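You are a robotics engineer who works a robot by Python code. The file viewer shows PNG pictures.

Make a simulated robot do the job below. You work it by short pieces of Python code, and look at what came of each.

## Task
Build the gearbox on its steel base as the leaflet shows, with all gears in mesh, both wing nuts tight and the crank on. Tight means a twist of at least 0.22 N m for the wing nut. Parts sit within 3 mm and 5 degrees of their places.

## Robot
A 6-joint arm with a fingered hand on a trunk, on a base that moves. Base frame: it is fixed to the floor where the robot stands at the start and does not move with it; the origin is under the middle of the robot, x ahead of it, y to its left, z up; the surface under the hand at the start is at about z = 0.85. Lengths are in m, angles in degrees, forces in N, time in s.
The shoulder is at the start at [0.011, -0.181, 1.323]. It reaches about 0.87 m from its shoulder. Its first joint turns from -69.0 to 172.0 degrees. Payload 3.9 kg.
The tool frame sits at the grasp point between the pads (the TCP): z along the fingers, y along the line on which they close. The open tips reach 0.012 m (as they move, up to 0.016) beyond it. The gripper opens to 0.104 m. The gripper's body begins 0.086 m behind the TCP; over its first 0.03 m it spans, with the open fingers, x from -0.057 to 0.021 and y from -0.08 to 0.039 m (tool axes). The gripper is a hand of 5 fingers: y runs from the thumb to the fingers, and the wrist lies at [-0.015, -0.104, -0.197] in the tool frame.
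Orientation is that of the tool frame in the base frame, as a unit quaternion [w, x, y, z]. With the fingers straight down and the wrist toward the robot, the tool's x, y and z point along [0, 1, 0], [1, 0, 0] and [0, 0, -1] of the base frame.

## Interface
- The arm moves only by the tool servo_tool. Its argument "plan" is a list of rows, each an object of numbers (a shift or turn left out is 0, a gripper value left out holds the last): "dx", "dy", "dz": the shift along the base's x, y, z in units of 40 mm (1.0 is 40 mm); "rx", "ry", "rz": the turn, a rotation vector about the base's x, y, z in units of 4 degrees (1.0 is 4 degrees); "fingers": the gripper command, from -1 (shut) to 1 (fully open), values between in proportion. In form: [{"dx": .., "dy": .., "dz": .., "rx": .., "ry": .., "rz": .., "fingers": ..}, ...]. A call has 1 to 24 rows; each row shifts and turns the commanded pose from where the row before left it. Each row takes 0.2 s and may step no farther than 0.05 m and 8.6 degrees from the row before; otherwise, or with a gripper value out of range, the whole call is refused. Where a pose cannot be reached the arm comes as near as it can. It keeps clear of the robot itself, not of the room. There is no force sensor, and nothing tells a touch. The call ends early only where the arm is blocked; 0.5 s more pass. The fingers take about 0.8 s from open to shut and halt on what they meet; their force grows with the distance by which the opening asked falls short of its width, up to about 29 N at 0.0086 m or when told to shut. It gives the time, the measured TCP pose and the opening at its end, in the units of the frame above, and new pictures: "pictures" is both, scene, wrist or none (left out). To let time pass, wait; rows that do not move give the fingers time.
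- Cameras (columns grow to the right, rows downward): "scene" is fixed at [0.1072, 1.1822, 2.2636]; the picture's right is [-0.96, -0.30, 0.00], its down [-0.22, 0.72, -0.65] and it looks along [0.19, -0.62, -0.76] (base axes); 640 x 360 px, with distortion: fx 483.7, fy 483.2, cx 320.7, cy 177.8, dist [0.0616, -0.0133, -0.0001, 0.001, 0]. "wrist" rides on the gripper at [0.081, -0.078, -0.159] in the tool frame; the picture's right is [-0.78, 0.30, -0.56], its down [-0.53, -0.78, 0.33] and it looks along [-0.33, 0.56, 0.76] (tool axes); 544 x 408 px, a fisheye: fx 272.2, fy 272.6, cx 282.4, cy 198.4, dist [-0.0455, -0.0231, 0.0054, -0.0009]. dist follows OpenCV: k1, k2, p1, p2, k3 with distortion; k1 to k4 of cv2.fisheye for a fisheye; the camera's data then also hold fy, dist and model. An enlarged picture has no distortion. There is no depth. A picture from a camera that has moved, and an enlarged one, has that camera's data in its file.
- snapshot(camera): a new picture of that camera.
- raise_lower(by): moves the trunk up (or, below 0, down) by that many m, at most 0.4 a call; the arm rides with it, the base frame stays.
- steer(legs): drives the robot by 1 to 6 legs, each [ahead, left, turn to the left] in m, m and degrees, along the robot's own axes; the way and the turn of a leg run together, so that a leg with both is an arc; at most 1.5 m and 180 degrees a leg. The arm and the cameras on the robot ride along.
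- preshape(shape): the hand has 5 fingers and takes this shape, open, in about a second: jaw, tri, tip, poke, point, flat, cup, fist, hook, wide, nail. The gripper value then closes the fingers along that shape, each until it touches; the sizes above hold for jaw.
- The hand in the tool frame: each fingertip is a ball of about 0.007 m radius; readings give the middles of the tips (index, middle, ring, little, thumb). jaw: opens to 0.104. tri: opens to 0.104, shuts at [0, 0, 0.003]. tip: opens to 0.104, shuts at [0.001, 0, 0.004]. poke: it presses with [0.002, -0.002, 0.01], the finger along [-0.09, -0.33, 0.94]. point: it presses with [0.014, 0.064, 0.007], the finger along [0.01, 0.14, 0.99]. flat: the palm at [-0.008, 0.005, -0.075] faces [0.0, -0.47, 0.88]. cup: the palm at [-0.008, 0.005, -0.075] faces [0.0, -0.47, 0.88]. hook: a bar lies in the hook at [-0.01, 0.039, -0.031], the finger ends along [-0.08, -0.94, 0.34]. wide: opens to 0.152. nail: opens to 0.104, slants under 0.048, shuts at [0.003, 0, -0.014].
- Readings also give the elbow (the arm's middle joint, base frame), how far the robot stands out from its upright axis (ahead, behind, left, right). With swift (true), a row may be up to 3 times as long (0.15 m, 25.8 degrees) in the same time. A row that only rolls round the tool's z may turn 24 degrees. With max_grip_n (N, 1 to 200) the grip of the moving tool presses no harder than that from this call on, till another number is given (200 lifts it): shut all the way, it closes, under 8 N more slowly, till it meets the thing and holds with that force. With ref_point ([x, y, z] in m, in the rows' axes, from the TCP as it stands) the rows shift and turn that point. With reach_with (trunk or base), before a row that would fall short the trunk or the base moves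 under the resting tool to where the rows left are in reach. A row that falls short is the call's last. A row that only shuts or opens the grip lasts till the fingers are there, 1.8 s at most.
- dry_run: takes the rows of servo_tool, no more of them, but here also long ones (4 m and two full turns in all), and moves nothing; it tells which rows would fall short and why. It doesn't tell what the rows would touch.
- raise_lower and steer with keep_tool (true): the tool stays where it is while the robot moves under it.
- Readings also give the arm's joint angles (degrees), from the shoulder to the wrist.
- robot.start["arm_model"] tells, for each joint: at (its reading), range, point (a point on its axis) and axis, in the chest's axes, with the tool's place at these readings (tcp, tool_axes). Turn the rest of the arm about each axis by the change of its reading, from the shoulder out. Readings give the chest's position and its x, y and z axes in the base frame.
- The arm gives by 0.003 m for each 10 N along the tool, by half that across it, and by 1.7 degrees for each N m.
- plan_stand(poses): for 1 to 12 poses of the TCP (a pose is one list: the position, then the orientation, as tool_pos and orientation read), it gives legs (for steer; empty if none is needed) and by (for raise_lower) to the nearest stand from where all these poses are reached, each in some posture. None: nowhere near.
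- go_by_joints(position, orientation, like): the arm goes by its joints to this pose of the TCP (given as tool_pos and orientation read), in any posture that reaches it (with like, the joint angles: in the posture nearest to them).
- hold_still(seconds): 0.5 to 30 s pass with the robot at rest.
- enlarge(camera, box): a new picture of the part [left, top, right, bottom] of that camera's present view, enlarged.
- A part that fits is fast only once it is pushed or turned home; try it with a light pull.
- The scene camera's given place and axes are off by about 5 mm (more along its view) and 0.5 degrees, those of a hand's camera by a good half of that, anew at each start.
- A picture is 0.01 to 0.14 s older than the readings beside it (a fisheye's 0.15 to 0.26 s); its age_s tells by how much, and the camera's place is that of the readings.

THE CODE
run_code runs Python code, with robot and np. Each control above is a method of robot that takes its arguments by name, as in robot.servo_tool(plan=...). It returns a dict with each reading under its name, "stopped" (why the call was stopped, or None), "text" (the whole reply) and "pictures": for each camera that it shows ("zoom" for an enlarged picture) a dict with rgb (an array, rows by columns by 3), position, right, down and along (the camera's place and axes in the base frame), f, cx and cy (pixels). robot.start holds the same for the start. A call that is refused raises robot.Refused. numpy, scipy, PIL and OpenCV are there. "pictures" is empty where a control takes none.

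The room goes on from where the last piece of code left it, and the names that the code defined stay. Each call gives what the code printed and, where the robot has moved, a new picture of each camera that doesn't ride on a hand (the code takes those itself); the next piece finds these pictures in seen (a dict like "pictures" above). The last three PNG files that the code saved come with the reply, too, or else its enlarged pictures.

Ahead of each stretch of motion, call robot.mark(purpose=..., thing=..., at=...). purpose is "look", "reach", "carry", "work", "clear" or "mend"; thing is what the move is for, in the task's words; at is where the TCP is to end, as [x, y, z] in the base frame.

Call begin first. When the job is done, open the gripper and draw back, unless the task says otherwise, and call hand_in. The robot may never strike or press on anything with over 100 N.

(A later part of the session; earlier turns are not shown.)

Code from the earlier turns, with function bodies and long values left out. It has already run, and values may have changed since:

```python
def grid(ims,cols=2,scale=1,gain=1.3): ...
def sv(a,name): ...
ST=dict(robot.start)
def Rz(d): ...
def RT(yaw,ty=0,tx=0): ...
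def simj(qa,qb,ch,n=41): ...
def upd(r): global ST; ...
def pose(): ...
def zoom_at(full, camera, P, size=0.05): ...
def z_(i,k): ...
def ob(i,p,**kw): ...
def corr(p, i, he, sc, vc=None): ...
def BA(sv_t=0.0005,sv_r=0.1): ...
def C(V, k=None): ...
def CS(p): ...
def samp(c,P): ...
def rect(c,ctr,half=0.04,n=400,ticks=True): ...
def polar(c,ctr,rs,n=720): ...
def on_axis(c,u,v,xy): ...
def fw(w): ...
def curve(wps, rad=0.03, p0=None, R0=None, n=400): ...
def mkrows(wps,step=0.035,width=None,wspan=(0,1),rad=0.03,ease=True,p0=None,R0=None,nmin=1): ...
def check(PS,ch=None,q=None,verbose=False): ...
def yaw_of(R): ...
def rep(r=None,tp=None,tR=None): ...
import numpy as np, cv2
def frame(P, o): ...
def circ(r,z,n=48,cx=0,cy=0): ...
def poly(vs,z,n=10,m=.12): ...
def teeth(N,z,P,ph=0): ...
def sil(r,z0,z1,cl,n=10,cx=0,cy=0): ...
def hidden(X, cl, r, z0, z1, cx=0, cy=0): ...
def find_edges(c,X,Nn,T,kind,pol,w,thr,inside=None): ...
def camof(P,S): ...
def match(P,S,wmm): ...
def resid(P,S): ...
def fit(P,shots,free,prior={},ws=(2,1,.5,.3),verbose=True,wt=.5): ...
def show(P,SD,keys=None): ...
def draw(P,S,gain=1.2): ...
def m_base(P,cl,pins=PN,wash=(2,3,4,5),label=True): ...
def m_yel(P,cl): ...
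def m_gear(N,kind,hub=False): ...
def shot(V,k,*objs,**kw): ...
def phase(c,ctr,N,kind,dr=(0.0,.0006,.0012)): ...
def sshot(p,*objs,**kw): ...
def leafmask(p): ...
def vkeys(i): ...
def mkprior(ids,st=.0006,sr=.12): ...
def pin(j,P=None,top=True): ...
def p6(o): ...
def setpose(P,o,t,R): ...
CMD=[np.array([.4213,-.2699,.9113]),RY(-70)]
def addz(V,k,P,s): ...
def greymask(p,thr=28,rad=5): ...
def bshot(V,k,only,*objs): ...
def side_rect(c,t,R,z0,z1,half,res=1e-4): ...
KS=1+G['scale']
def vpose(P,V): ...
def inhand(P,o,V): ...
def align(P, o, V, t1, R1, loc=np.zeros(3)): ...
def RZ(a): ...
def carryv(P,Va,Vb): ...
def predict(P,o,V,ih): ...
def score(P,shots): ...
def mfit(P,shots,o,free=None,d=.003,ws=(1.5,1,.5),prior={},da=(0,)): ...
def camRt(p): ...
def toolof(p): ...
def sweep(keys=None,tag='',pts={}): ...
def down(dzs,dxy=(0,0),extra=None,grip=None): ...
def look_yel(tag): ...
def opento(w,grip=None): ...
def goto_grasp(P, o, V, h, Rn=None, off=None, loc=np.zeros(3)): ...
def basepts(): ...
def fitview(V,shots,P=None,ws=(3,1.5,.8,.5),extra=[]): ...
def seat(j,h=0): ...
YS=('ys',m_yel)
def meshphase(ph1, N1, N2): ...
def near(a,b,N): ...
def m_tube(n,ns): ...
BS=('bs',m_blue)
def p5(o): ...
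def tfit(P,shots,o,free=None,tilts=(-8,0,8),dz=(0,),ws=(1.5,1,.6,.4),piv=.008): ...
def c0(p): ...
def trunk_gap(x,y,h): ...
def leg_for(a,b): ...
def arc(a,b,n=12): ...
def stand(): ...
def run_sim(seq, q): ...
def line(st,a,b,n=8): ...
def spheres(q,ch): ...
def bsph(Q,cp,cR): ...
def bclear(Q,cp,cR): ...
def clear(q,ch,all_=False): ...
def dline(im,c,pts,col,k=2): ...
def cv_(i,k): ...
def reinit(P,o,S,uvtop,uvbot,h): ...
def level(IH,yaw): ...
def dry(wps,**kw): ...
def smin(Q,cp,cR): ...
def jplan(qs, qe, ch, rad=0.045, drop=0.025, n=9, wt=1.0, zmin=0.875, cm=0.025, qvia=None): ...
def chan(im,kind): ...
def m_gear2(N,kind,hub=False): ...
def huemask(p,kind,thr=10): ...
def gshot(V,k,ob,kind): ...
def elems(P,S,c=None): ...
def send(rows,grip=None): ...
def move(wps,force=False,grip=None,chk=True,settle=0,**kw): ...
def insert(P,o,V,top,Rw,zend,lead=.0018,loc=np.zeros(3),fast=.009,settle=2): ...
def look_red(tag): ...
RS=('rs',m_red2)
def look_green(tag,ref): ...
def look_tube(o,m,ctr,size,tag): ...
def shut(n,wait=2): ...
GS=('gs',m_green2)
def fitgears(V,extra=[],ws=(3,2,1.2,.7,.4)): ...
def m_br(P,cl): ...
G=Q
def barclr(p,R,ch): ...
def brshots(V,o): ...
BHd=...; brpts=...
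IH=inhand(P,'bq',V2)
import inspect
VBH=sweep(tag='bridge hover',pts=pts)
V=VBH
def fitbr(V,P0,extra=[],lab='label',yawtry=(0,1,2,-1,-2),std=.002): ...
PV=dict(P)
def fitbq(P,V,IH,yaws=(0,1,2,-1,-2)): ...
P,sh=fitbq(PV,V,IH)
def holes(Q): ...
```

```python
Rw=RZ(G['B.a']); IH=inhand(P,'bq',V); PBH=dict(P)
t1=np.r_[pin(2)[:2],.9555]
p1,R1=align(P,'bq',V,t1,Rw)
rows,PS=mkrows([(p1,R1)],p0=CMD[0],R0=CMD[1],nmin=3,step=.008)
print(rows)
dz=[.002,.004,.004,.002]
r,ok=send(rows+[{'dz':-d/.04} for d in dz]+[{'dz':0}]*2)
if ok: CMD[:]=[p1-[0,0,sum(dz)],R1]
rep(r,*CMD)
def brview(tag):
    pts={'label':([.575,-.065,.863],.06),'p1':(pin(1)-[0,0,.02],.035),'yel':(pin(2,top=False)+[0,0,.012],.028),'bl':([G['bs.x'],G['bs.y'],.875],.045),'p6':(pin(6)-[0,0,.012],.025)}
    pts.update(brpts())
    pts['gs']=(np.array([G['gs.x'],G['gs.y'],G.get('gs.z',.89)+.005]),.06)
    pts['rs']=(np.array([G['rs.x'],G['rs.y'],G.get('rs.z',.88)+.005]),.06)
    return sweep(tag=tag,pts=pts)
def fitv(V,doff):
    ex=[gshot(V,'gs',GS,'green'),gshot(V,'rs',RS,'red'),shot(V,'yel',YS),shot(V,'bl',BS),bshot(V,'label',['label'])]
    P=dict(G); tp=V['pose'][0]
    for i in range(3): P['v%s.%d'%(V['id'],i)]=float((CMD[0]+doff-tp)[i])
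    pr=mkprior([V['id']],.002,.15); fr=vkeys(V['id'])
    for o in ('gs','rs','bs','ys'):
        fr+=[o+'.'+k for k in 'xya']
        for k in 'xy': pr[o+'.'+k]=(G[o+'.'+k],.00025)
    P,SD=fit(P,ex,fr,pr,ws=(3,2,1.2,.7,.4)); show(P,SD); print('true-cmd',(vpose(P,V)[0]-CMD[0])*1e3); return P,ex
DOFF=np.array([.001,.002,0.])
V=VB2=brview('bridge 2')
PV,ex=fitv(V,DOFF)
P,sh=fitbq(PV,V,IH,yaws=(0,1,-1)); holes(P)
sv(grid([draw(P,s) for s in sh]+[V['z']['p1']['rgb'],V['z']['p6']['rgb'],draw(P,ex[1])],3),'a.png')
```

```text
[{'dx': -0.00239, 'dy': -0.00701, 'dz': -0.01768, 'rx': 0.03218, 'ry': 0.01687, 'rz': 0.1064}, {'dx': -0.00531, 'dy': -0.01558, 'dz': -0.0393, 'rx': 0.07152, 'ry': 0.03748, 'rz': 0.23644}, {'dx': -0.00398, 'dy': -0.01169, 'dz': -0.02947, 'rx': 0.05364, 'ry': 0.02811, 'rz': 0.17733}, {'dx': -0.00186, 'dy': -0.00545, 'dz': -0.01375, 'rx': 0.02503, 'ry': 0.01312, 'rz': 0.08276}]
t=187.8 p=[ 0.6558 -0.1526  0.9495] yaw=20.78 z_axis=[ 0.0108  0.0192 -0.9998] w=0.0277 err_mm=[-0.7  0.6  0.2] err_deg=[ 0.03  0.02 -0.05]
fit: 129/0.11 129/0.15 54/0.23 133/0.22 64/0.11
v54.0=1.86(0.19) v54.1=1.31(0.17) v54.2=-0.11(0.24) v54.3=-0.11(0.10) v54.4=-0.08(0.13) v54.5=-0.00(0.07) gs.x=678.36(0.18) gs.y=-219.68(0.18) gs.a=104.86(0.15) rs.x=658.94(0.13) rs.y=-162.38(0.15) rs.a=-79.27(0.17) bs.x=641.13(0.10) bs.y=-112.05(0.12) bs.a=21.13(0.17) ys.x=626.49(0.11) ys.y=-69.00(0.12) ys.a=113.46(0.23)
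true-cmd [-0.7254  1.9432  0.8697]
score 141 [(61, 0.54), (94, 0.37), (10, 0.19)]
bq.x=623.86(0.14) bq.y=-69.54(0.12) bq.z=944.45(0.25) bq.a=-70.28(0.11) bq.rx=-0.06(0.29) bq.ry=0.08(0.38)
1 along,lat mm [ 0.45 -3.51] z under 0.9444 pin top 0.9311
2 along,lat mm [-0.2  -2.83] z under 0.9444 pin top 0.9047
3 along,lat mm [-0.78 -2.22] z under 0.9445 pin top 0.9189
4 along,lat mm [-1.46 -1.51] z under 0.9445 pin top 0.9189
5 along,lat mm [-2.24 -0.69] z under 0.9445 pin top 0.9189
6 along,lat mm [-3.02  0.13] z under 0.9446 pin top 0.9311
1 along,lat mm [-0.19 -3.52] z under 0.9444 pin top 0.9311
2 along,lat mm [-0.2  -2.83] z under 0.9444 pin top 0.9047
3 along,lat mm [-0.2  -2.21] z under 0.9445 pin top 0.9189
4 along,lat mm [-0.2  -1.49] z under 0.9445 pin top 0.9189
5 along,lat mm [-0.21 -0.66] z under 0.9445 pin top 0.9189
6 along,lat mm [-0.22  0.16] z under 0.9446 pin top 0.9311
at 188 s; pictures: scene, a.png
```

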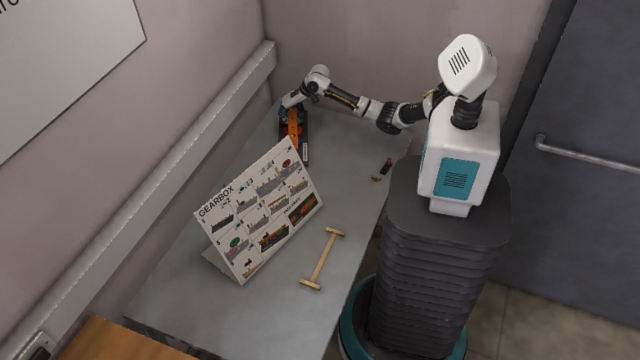

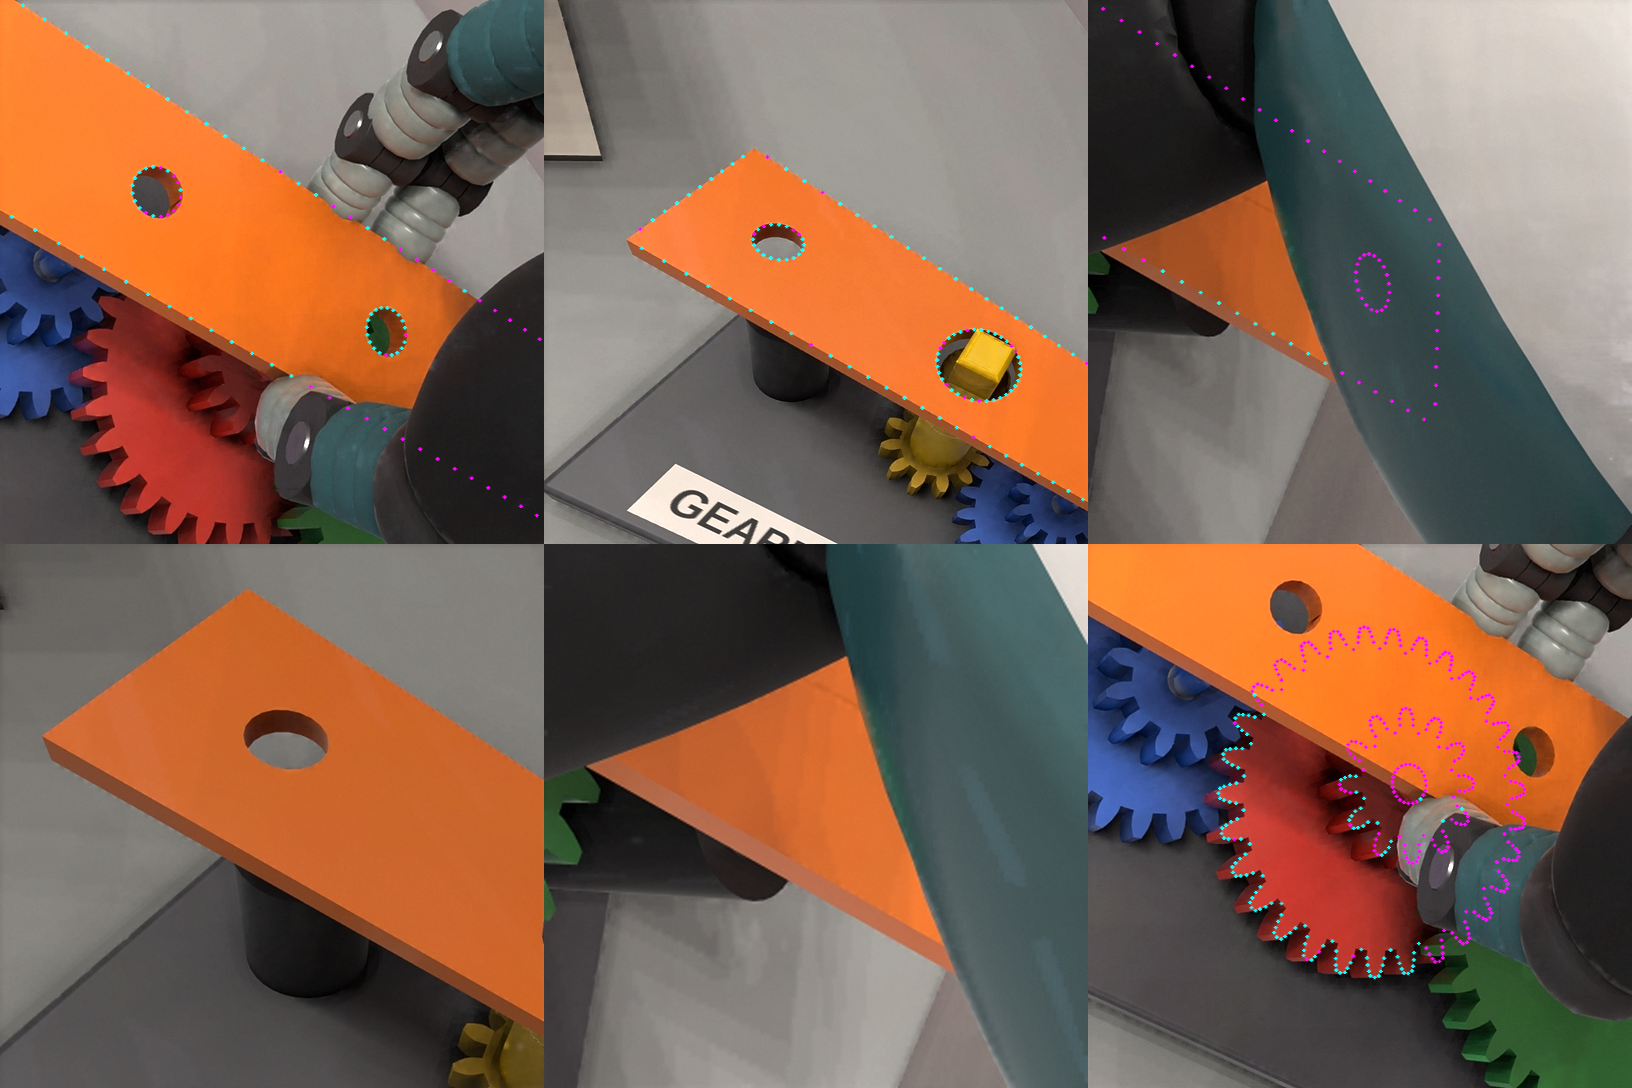

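```python
def brstep(P,V,z,tag,dz=[],frac=1.):
    global IH,DOFF
    IH=inhand(P,'bq',V); DOFF=vpose(P,V)[0]-CMD[0]
    p1,R1=align(P,'bq',V,np.r_[pin(2)[:2],z],Rw)
    rows,PS=mkrows([(p1,R1)],p0=CMD[0],R0=CMD[1],nmin=2,step=.008)
    r,ok=send(rows+[{'dz':-d/.04} for d in dz]+[{'dz':0}]*2)
    if ok: CMD[:]=[p1-[0,0,sum(dz)],R1]
    rep(r,*CMD)
    return brmeas(tag)
def brmeas(tag):
    V=brview(tag); PV,ex=fitv(V,DOFF)
    P,sh=fitbq(PV,V,IH,yaws=(0,1,-1)); holes(P)
    sv(grid([draw(P,s) for s in sh]+[V['z']['p1']['rgb'],V['z']['p6']['rgb'],draw(P,ex[1])],3),'a.png')
    return P,V
_f=fitbq
def fitbq(P,V,IH,yaws=(0,1,2,-1,-2)):
    best=None; sh=brshots(V,BHd)
    for a in yaws:
        Q=dict(P); predict(Q,'bq',V,IH); t,R=frame(Q,'bq'); c=t+R@[.087,0,0]
        setpose(Q,'bq',c-Rz(a)@R@[.087,0,0],Rz(a)@R)
        Q,SD=fit(Q,sh,p6('bq'),{},ws=(3,2,1,.6,.4),verbose=False); s=score(Q,sh)
        if best is None or s>best[0]: best=(s,Q,SD)
    s,Q,SD=best; score(Q,sh); print('score',s,[ (len(resid(Q,S)),round(float(np.std(resid(Q,S))),2)) for S in sh]); show(Q,SD)
    return Q,sh
P,V=brstep(P,V,.9415,'bridge 3')
```

```text
t=188.7 p=[ 0.6569 -0.1527  0.9462] yaw=20.20 z_axis=[ 0.0105  0.022  -0.9997] w=0.0277 err_mm=[-1.2  0.2 -0.1] err_deg=[0.13 0.13 0.15]
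fit: 134/0.10 125/0.12 59/0.31 111/0.17 56/0.10
v55.0=0.78(0.19) v55.1=1.51(0.16) v55.2=-0.08(0.24) v55.3=-0.07(0.10) v55.4=-0.07(0.13) v55.5=-0.08(0.08) gs.x=678.42(0.18) gs.y=-219.65(0.18) gs.a=104.91(0.15) rs.x=658.92(0.13) rs.y=-162.28(0.15) rs.a=-79.20(0.18) bs.x=641.12(0.11) bs.y=-112.10(0.13) bs.a=21.25(0.18) ys.x=626.47(0.12) ys.y=-69.01(0.12) ys.a=113.53(0.23)
true-cmd [-0.8909  1.6702  0.5127]
score 137 [(62, 0.55), (85, 0.36), (10, 0.08)]
bq.x=624.79(0.12) bq.y=-70.01(0.12) bq.z=941.39(0.23) bq.a=-69.88(0.10) bq.rx=0.01(0.28) bq.ry=0.28(0.37)
1 along,lat mm [ 0.56 -3.14] z under 0.9415 pin top 0.9311
2 along,lat mm [ 0.55 -2.11] z under 0.9414 pin top 0.9047
3 along,lat mm [ 0.54 -1.17] z under 0.9413 pin top 0.9189
4 along,lat mm [ 0.53 -0.07] z under 0.9412 pin top 0.9189
5 along,lat mm [0.52 1.18] z under 0.9411 pin top 0.9189
6 along,lat mm [0.5  2.44] z under 0.941 pin top 0.9311
at 189 s; pictures: scene, a.png
```

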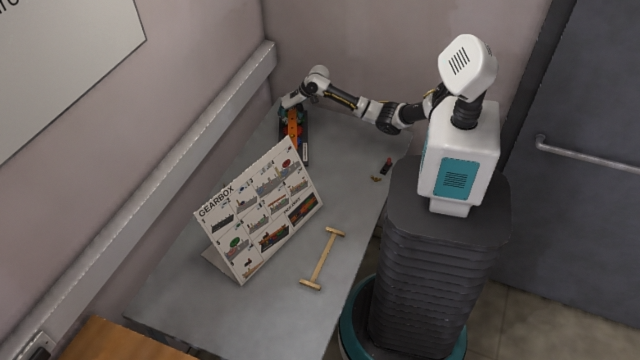

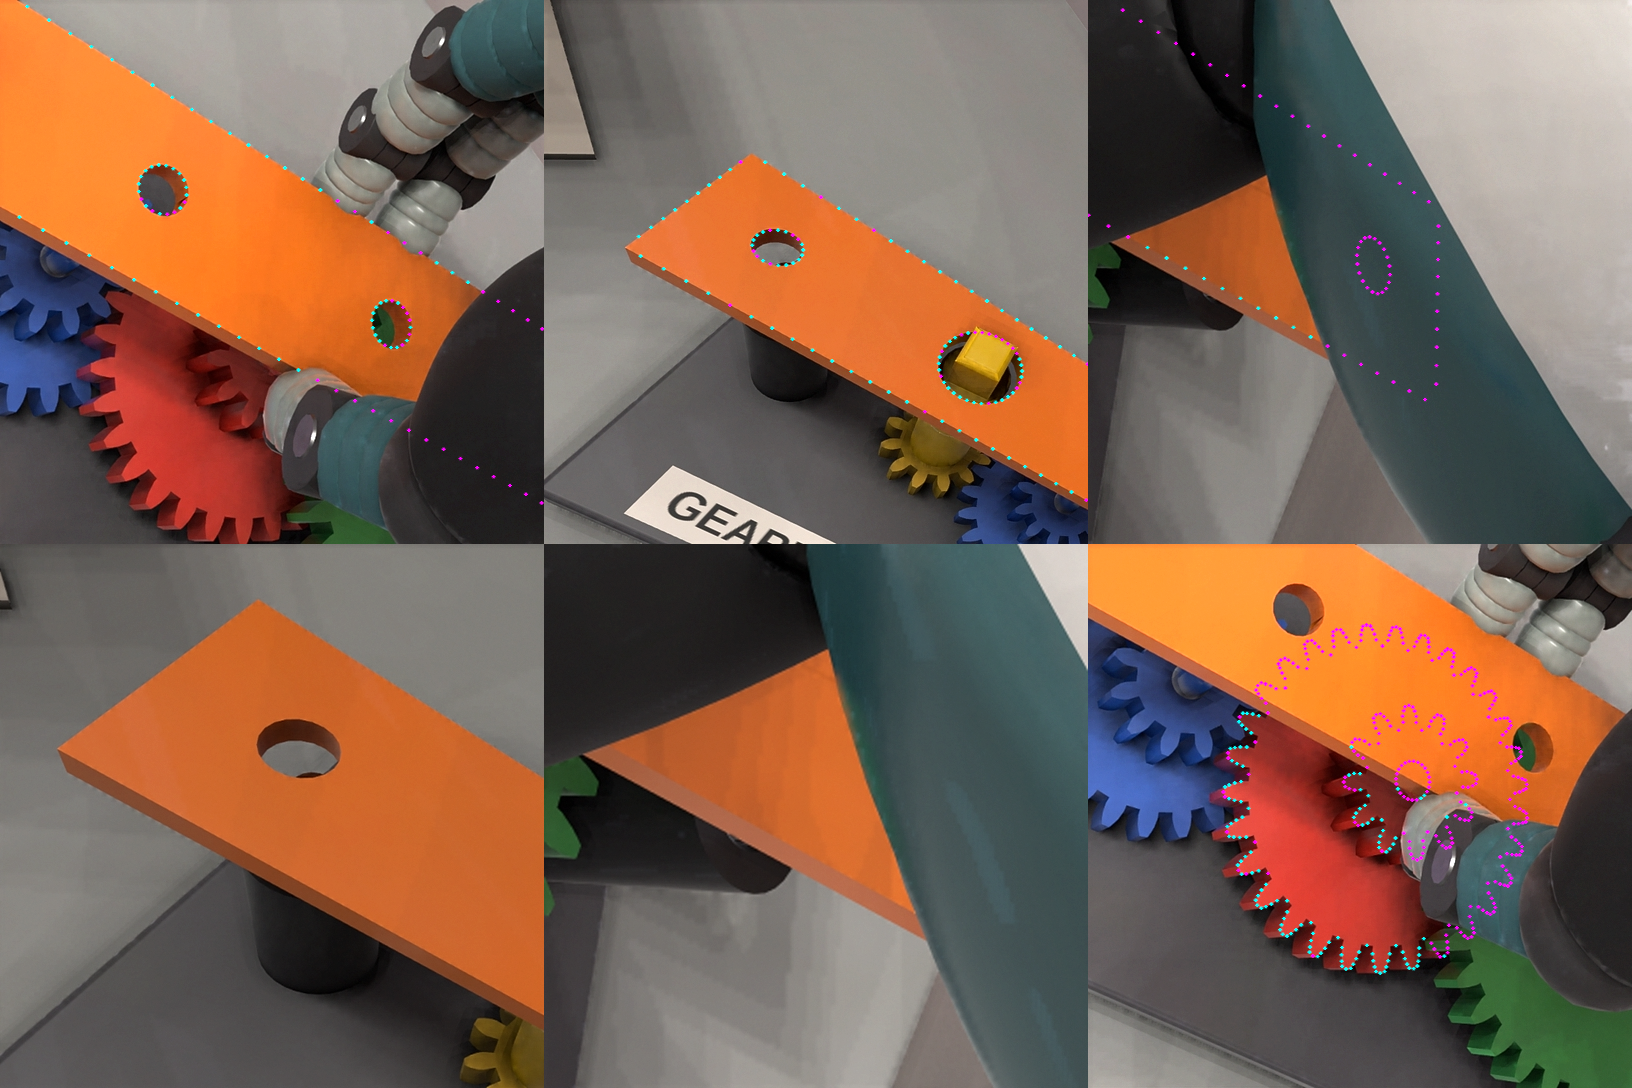

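```python
def quick(P,V0):
    V=sweep(tag='q',pts=brpts()); Q=dict(P); carryv(Q,V0,V)
    d=V0['pose'][0]-V['pose'][0]
    for i in range(3): Q['v%s.%d'%(V['id'],i)]+=d[i]
    sh=brshots(V,BHd); Q,SD=fit(Q,sh,p6('bq'),{},ws=(4,3,2,1,.6,.4),verbose=False)
    ih=inhand(Q,'bq',V); R=ih[1]; c=ih[0]+R@[.087,0,0]
    print('t',ST.get('time'),'inhand yaw',round(np.degrees(np.arctan2(-R[1,0],-R[0,0])),2),'pitch',round(np.degrees(R[2,0]),2),'c',np.round(c*1e3,2),'w',ST['width'])
    return Q,V
for Pp,Vv in [(PBH,VBH),(P,V)]:
    ih=inhand(Pp,'bq',Vv); R=ih[1]; print(round(np.degrees(np.arctan2(-R[1,0],-R[0,0])),2))
print(ST.keys())
Q,Vq=quick(P,V)
for i in range(3):
    r=upd(robot.hold_still(seconds=.5))
    Q,Vq=quick(Q,Vq)
print(r['text'])
sv(Vq['z']['a']['rgb'],'a.png')
```

```text
1.93
0.16
dict_keys(['stopped', 'text', 'time', 'tool_pos', 'orientation', 'width', 'shape', 'fingertips', 'joint angles', 'elbow', 'trunk travel left (down, up)', 'robot x, y, heading', 'stands out', 'chest position', 'chest axes', 'pictures', 'arm_model'])
t 188.7 inhand yaw 0.15 pitch -0.69 c [ 0.31 -2.62  5.57] w 0.0277
t 189.2 inhand yaw 0.14 pitch -0.68 c [ 0.29 -2.61  5.61] w 0.0277
t 189.7 inhand yaw 0.14 pitch -0.7 c [ 0.31 -2.62  5.56] w 0.0277
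t 190.2 inhand yaw 0.14 pitch -0.68 c [ 0.29 -2.61  5.58] w 0.0277
time: 190.2
tool_pos: [0.6569, -0.1527, 0.9463]
orientation: [-0.002, 0.572, 0.82, 0.012]
width: 0.0277
shape: tri
fingertips: [[0.0089, 0.0197, 0.0043], [-0.0092, 0.0197, 0.0041], [-0.0246, -0.0045, -0.0642], [-0.0373, -0.0054, -0.0711], [-0.0003, -0.0229, 0.0023]]
joint angles: [30.0, 27.4, 0.0, 78.4, 38.9, -74.0, -20.5]
elbow: [0.2609, -0.1262, 1.0858]
trunk travel left (down, up): [-0.426, 0.031]
robot x, y, heading: [0.055, 0.1906, 4.6]
stands out: [0.635, 0.285, 0.284, 0.483]
chest position: [0.0259, 0.1845, 1.3235]
chest axes: [[0.9966, 0.0826, -0.0046], [-0.0826, 0.9966, 0.0033], [0.0049, -0.0029, 1.0]]
at 190 s; pictures: scene, a.png
```

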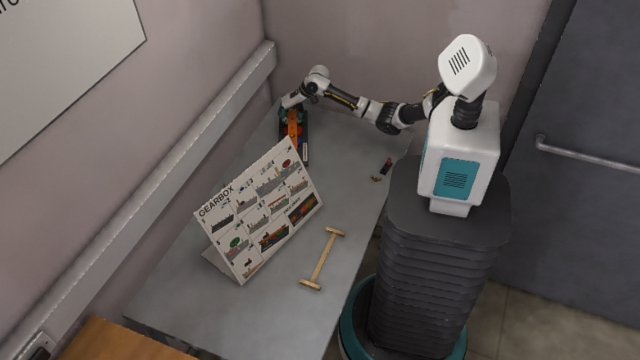

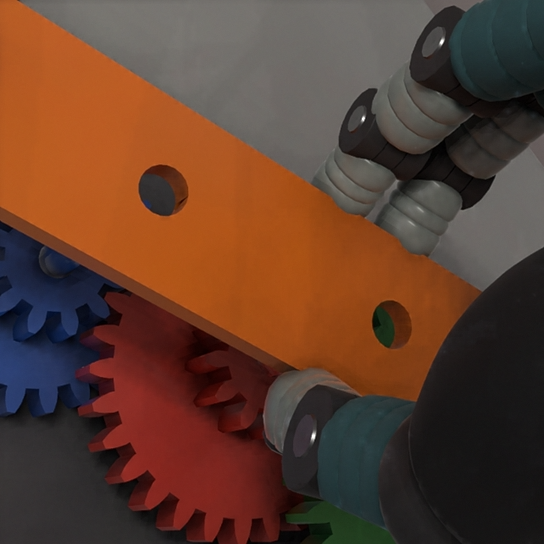

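```python
_Rw=Rw; Rw=RZ(G['B.a']-np.radians(.2))
IH=inhand(P,'bq',V); DOFF=vpose(P,V)[0]-CMD[0]
loc=np.array([.088,0,0]); t1=np.r_[pin(2)[:2],.9402]+_Rw@loc
p1,R1=align(P,'bq',V,t1,Rw,loc); Rw=_Rw
rows,PS=mkrows([(p1,R1)],p0=CMD[0],R0=CMD[1],nmin=3,step=.008)
r,ok=send(rows+[{'dz':0}]*2)
if ok: CMD[:]=[p1,R1]
rep(r,*CMD)
P,V=brmeas('bridge 4')
ih=inhand(P,'bq',V); R=ih[1]; print(round(np.degrees(np.arctan2(-R[1,0],-R[0,0])),2))
```

```text
t=191.5 p=[ 0.658  -0.1515  0.9466] yaw=18.48 z_axis=[ 0.0157  0.0183 -0.9997] w=0.0277 err_mm=[-0.2  0.8  1.3] err_deg=[-0.03  0.15 -0.19]
fit: 120/0.16 124/0.15 66/0.31 114/0.18 46/0.13
v60.0=-0.37(0.19) v60.1=0.11(0.17) v60.2=-0.80(0.28) v60.3=-0.22(0.10) v60.4=-0.02(0.13) v60.5=0.23(0.07) gs.x=678.19(0.18) gs.y=-219.76(0.18) gs.a=104.82(0.15) rs.x=658.86(0.13) rs.y=-162.39(0.15) rs.a=-79.37(0.18) bs.x=641.15(0.11) bs.y=-112.04(0.14) bs.a=21.10(0.18) ys.x=626.56(0.11) ys.y=-68.83(0.16) ys.a=113.39(0.22)
true-cmd [-1.2183  1.8745  0.7152]
score 144 [(58, 0.48), (95, 0.37), (9, 0.07)]
bq.x=626.71(0.13) bq.y=-68.46(0.11) bq.z=940.24(0.23) bq.a=-71.34(0.10) bq.rx=-0.05(0.27) bq.ry=-0.04(0.39)
1 along,lat mm [-0.29  0.46] z under 0.9402 pin top 0.9311
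2 along,lat mm [-0.29  0.22] z under 0.9402 pin top 0.9047
3 along,lat mm [-0.29 -0.01] z under 0.9403 pin top 0.9189
4 along,lat mm [-0.29 -0.27] z under 0.9403 pin top 0.9189
5 along,lat mm [-0.29 -0.57] z under 0.9404 pin top 0.9189
6 along,lat mm [-0.3  -0.87] z under 0.9405 pin top 0.9311
0.11
at 192 s; pictures: scene, a.png
```

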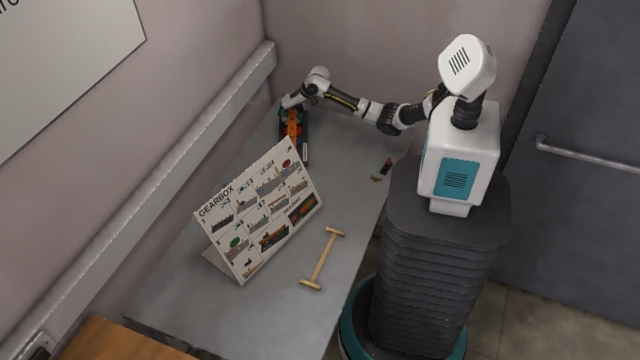

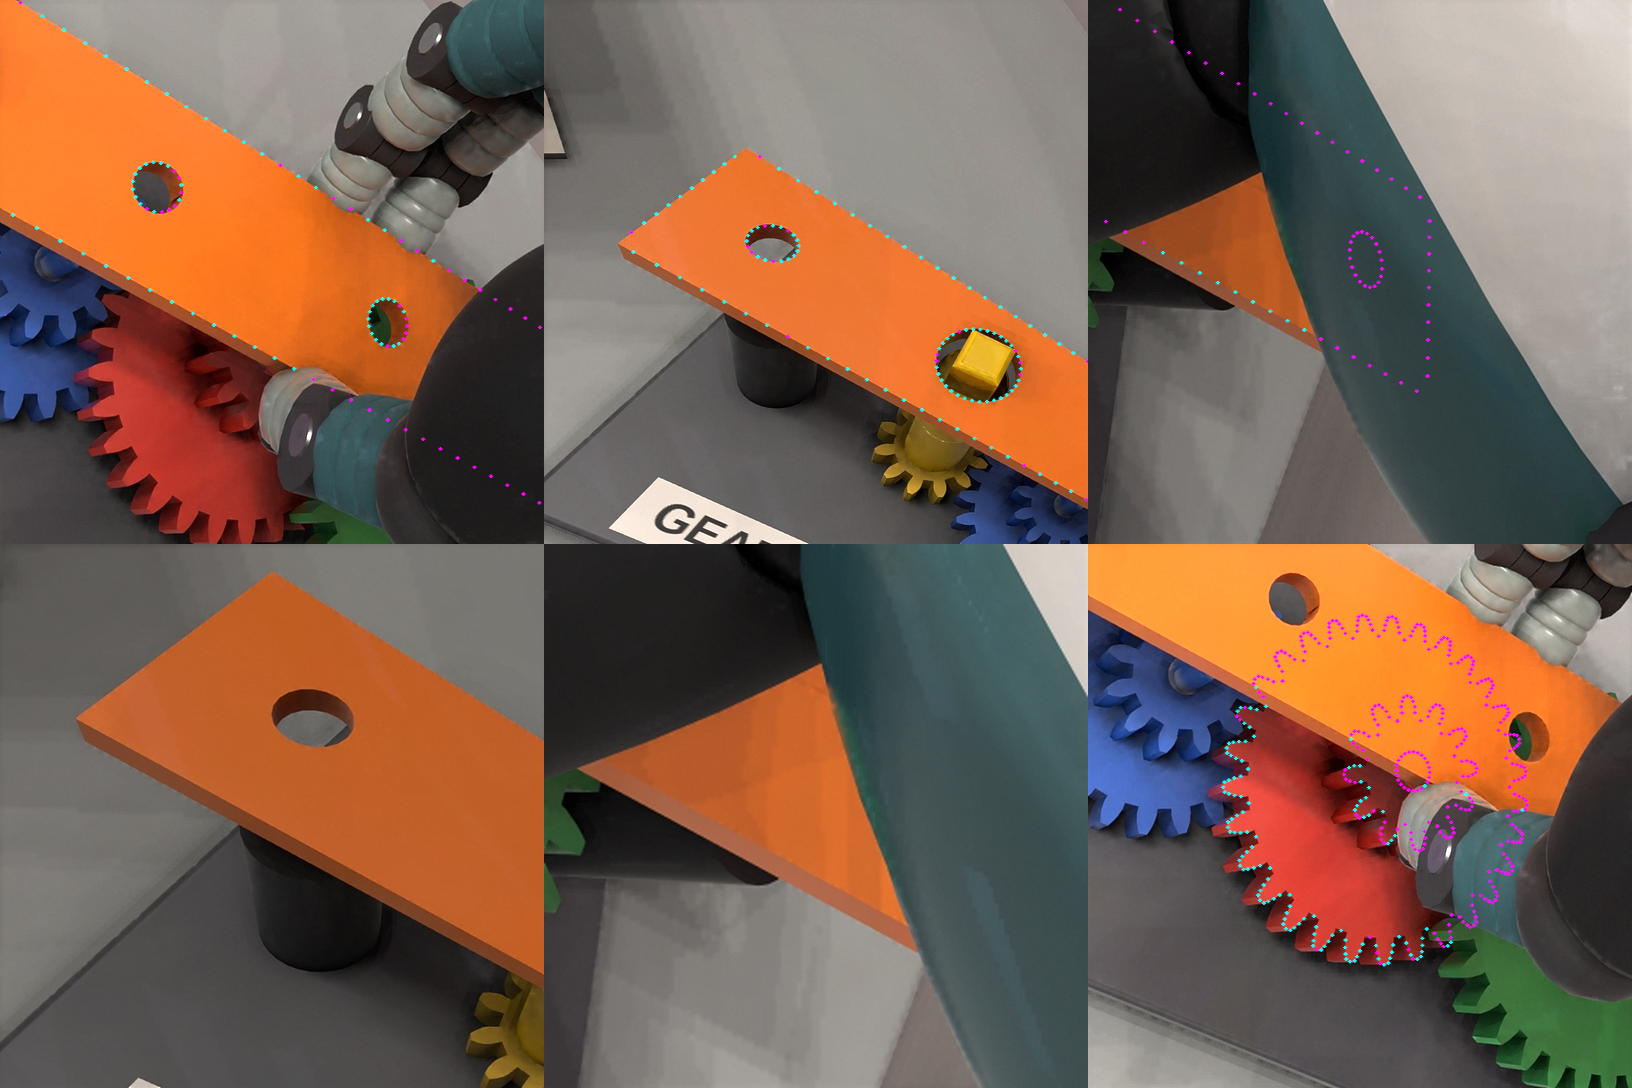

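```python
P,V=brstep(P,V,.9392,'bridge 5',dz=[.0015,.002,.002,.001])
ih=inhand(P,'bq',V); R=ih[1]; print(round(np.degrees(np.arctan2(-R[1,0],-R[0,0])),2))
```

```text
t=193.2 p=[ 0.6577 -0.152   0.939 ] yaw=19.06 z_axis=[ 0.0151  0.0212 -0.9997] w=0.0277 err_mm=[-0.8  0.5  1.4] err_deg=[0.07 0.12 0.11]
fit: 126/0.11 114/0.14 57/0.30 108/0.16 59/0.16
v61.0=-0.09(0.17) v61.1=1.09(0.15) v61.2=0.04(0.24) v61.3=-0.10(0.09) v61.4=-0.06(0.12) v61.5=-0.02(0.07) gs.x=678.37(0.18) gs.y=-219.63(0.18) gs.a=104.88(0.14) rs.x=658.94(0.13) rs.y=-162.38(0.15) rs.a=-79.28(0.17) bs.x=641.13(0.11) bs.y=-112.12(0.12) bs.a=21.19(0.15) ys.x=626.48(0.11) ys.y=-68.96(0.13) ys.a=113.50(0.26)
true-cmd [-0.9584  1.9823  0.7318]
score 145 [(61, 0.52), (93, 0.33), (9, 0.06)]
bq.x=626.86(0.13) bq.y=-68.71(0.12) bq.z=933.06(0.23) bq.a=-71.12(0.10) bq.rx=0.09(0.27) bq.ry=0.04(0.40)
1 along,lat mm [-0.01  0.32] z under 0.9331 pin top 0.9311
2 along,lat mm [-0.01  0.27] z under 0.9331 pin top 0.9047
3 along,lat mm [-0.01  0.23] z under 0.933 pin top 0.9189
4 along,lat mm [-0.01  0.18] z under 0.9329 pin top 0.9189
5 along,lat mm [-0.01  0.12] z under 0.9328 pin top 0.9189
6 along,lat mm [-0.01  0.06] z under 0.9327 pin top 0.9311
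0.13
at 193 s; pictures: scene, a.png
```

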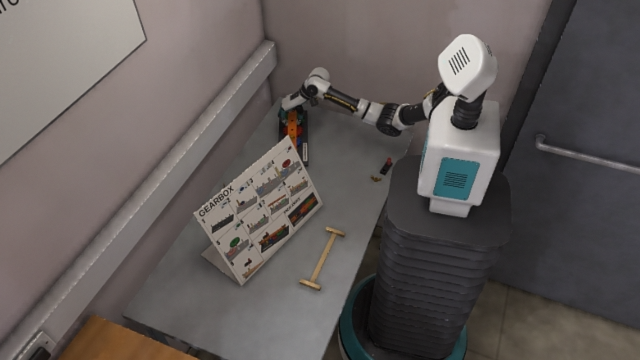

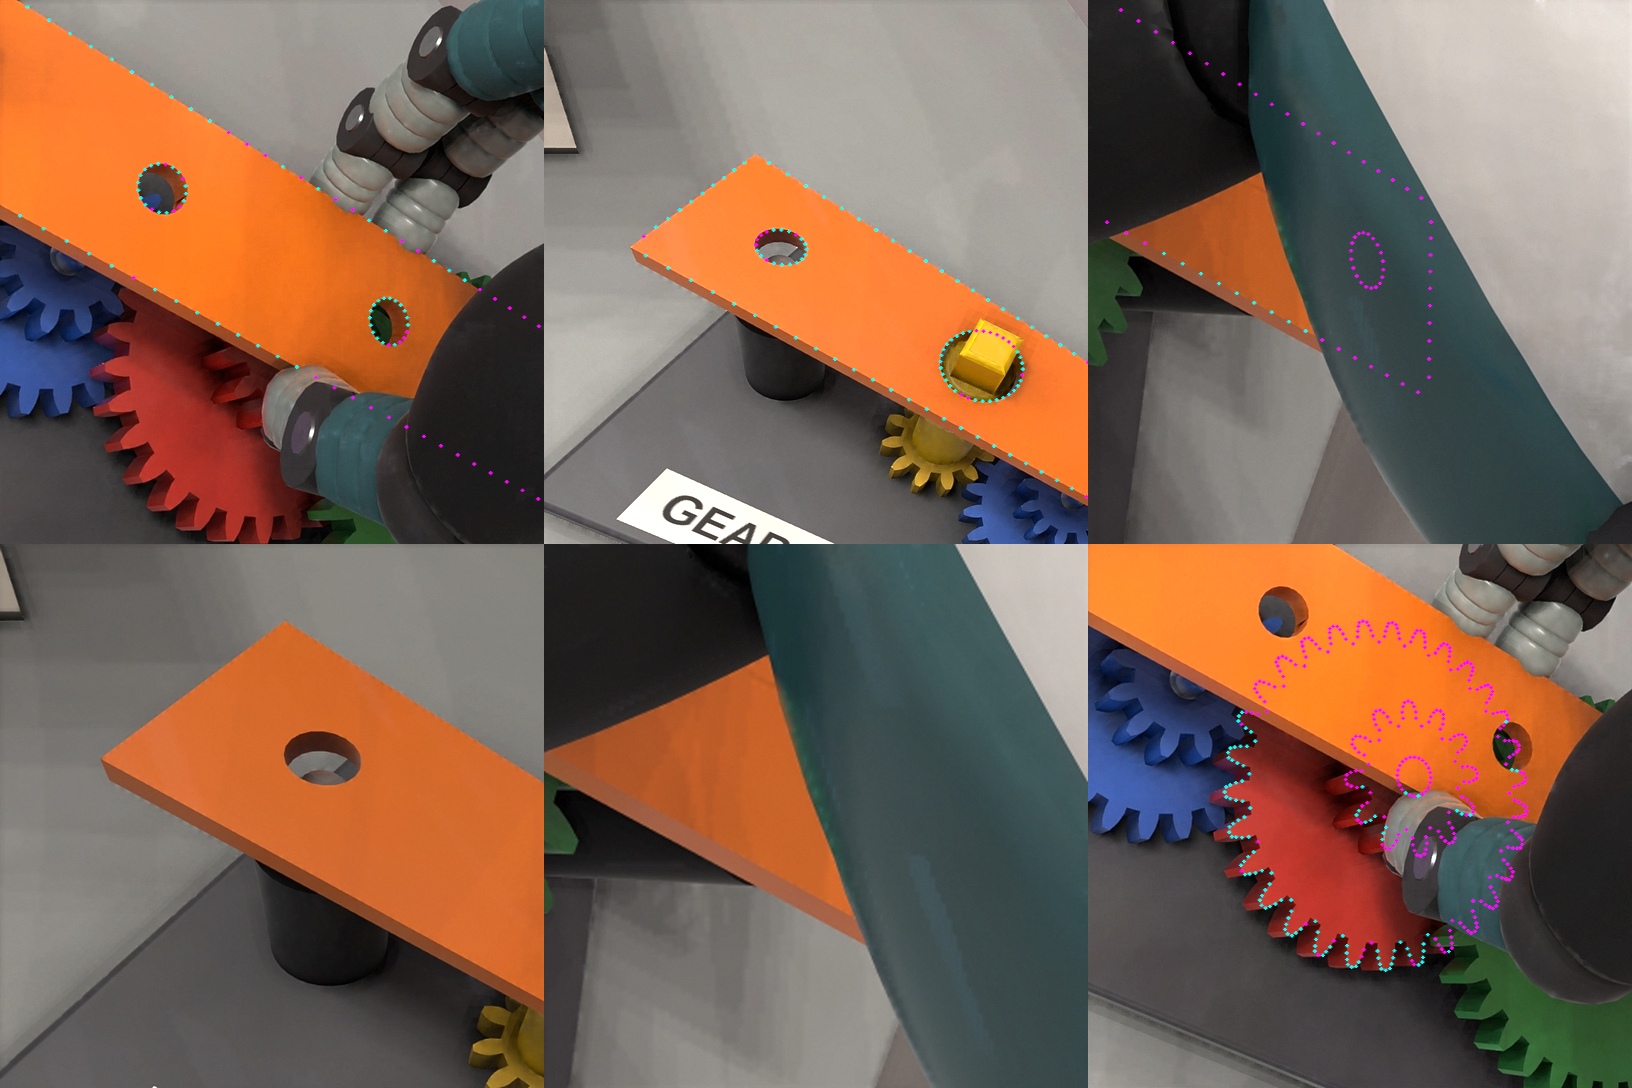

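```python
print({k:round(G[k],4) for k in ['rs.z','gs.z','bs.z','he0','he1','he2','he3','he4','he5','hhub','rhub']})
IH=inhand(P,'bq',V); DOFF=vpose(P,V)[0]-CMD[0]
d=-Rw@np.array([0,.00018,0])
r=down([-.001,-.0015,-.002,-.003,-.003,-.0015],dxy=d[:2],extra=[{'dz':0}]*2)
P,V=brmeas('bridge 6')
```

```text
{'rs.z': np.float64(0.8769), 'gs.z': np.float64(0.8889), 'bs.z': np.float64(0.8647), 'he0': np.float64(0.0002), 'he1': np.float64(0.0028), 'he2': np.float64(-0.0022), 'he3': np.float64(-0.003), 'he4': np.float64(0.0021), 'he5': np.float64(-0.004), 'hhub': np.float64(0.0197), 'rhub': np.float64(0.013)}
t=194.9 p=[ 0.6584 -0.1517  0.9266] yaw=19.06 z_axis=[ 0.0151  0.0212 -0.9997] w=0.0277 err_mm=[0.  0.9 1. ] err_deg=[0.07 0.12 0.11]
fit: 111/0.14 88/0.21 63/0.22 77/0.21 59/0.11
v62.0=-0.88(0.15) v62.1=0.15(0.14) v62.2=0.31(0.23) v62.3=-0.13(0.08) v62.4=-0.06(0.12) v62.5=0.05(0.07) gs.x=678.33(0.18) gs.y=-219.70(0.19) gs.a=104.87(0.15) rs.x=658.87(0.14) rs.y=-162.29(0.18) rs.a=-79.16(0.24) bs.x=641.16(0.11) bs.y=-112.08(0.16) bs.a=21.35(0.25) ys.x=626.50(0.11) ys.y=-68.98(0.13) ys.a=113.53(0.26)
true-cmd [-0.6894  1.8814  0.7076]
score 130 [(59, 0.54), (79, 0.4), (10, 0.06)]
bq.x=627.01(0.13) bq.y=-68.84(0.13) bq.z=921.04(0.23) bq.a=-71.06(0.11) bq.rx=0.32(0.29) bq.ry=-0.05(0.38)
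1 along,lat mm [0.17 0.37] z under 0.9213 pin top 0.9311
2 along,lat mm [0.17 0.37] z under 0.921 pin top 0.9047
3 along,lat mm [0.17 0.38] z under 0.9208 pin top 0.9189
4 along,lat mm [0.17 0.38] z under 0.9205 pin top 0.9189
5 along,lat mm [0.17 0.39] z under 0.9202 pin top 0.9189
6 along,lat mm [0.17 0.4 ] z under 0.9199 pin top 0.9311
at 195 s; pictures: scene, a.png
```

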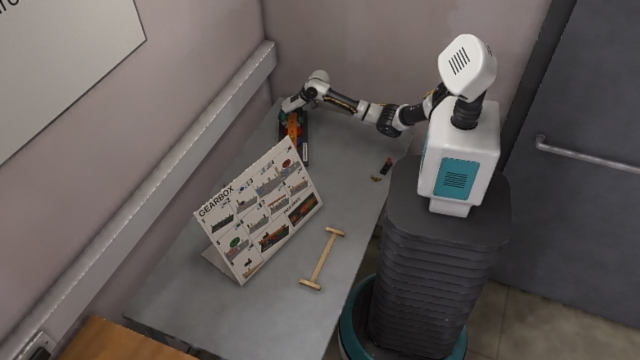

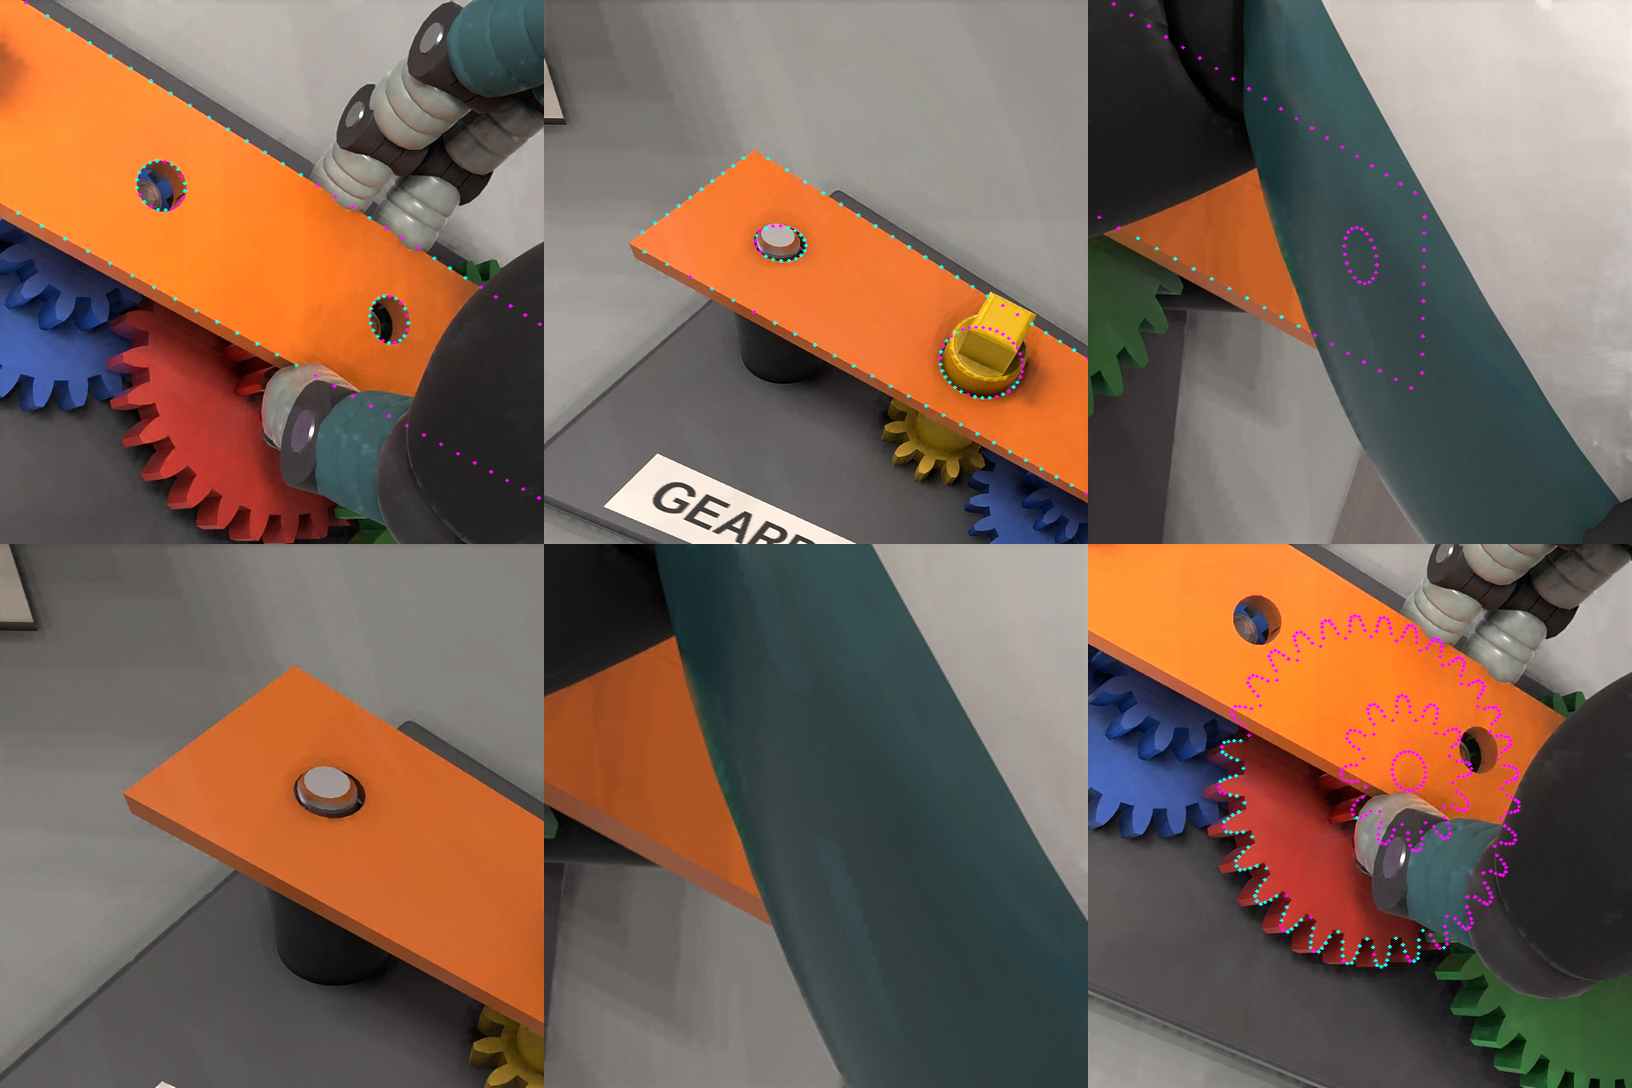

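```python
IH=inhand(P,'bq',V); DOFF=vpose(P,V)[0]-CMD[0]
d=-Rw@np.array([0.0001,.0003,0])
r=down([-.001,-.0015,-.002,-.003,-.002,-.0008],dxy=d[:2],extra=[{'dz':0}]*2)
P,V=brmeas('bridge 7')
print(IH[0],inhand(P,'bq',V)[0])
```

```text
t=196.6 p=[ 0.657  -0.1518  0.9168] yaw=19.06 z_axis=[ 0.0151  0.0212 -0.9997] w=0.0277 err_mm=[-1.   0.8  1.5] err_deg=[0.07 0.12 0.11]
fit: 112/0.16 87/0.24 50/0.18 69/0.21 54/0.07
v63.0=0.36(0.14) v63.1=1.54(0.13) v63.2=0.54(0.22) v63.3=-0.08(0.09) v63.4=-0.08(0.12) v63.5=-0.04(0.07) gs.x=678.36(0.18) gs.y=-219.69(0.19) gs.a=104.88(0.15) rs.x=658.87(0.15) rs.y=-162.25(0.16) rs.a=-79.06(0.22) bs.x=641.19(0.11) bs.y=-112.04(0.17) bs.a=21.35(0.29) ys.x=626.47(0.12) ys.y=-69.03(0.13) ys.a=113.60(0.32)
true-cmd [-0.7202  1.5543  1.1174]
score 127 [(56, 0.54), (74, 0.32), (9, 0.11)]
bq.x=626.74(0.15) bq.y=-69.21(0.15) bq.z=910.55(0.28) bq.a=-71.06(0.12) bq.rx=-0.02(0.33) bq.ry=-0.16(0.39)
1 along,lat mm [ 0.42 -0.01] z under 0.9105 pin top 0.9311
2 along,lat mm [ 0.42 -0.01] z under 0.9105 pin top 0.9047
3 along,lat mm [0.42 0.  ] z under 0.9106 pin top 0.9189
4 along,lat mm [0.42 0.01] z under 0.9107 pin top 0.9189
5 along,lat mm [0.42 0.01] z under 0.9108 pin top 0.9189
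6 along,lat mm [0.42 0.02] z under 0.9108 pin top 0.9311
[ 0.0873 -0.0024  0.0067] [ 0.0872 -0.0024  0.0072]
at 197 s; pictures: scene, a.png
```

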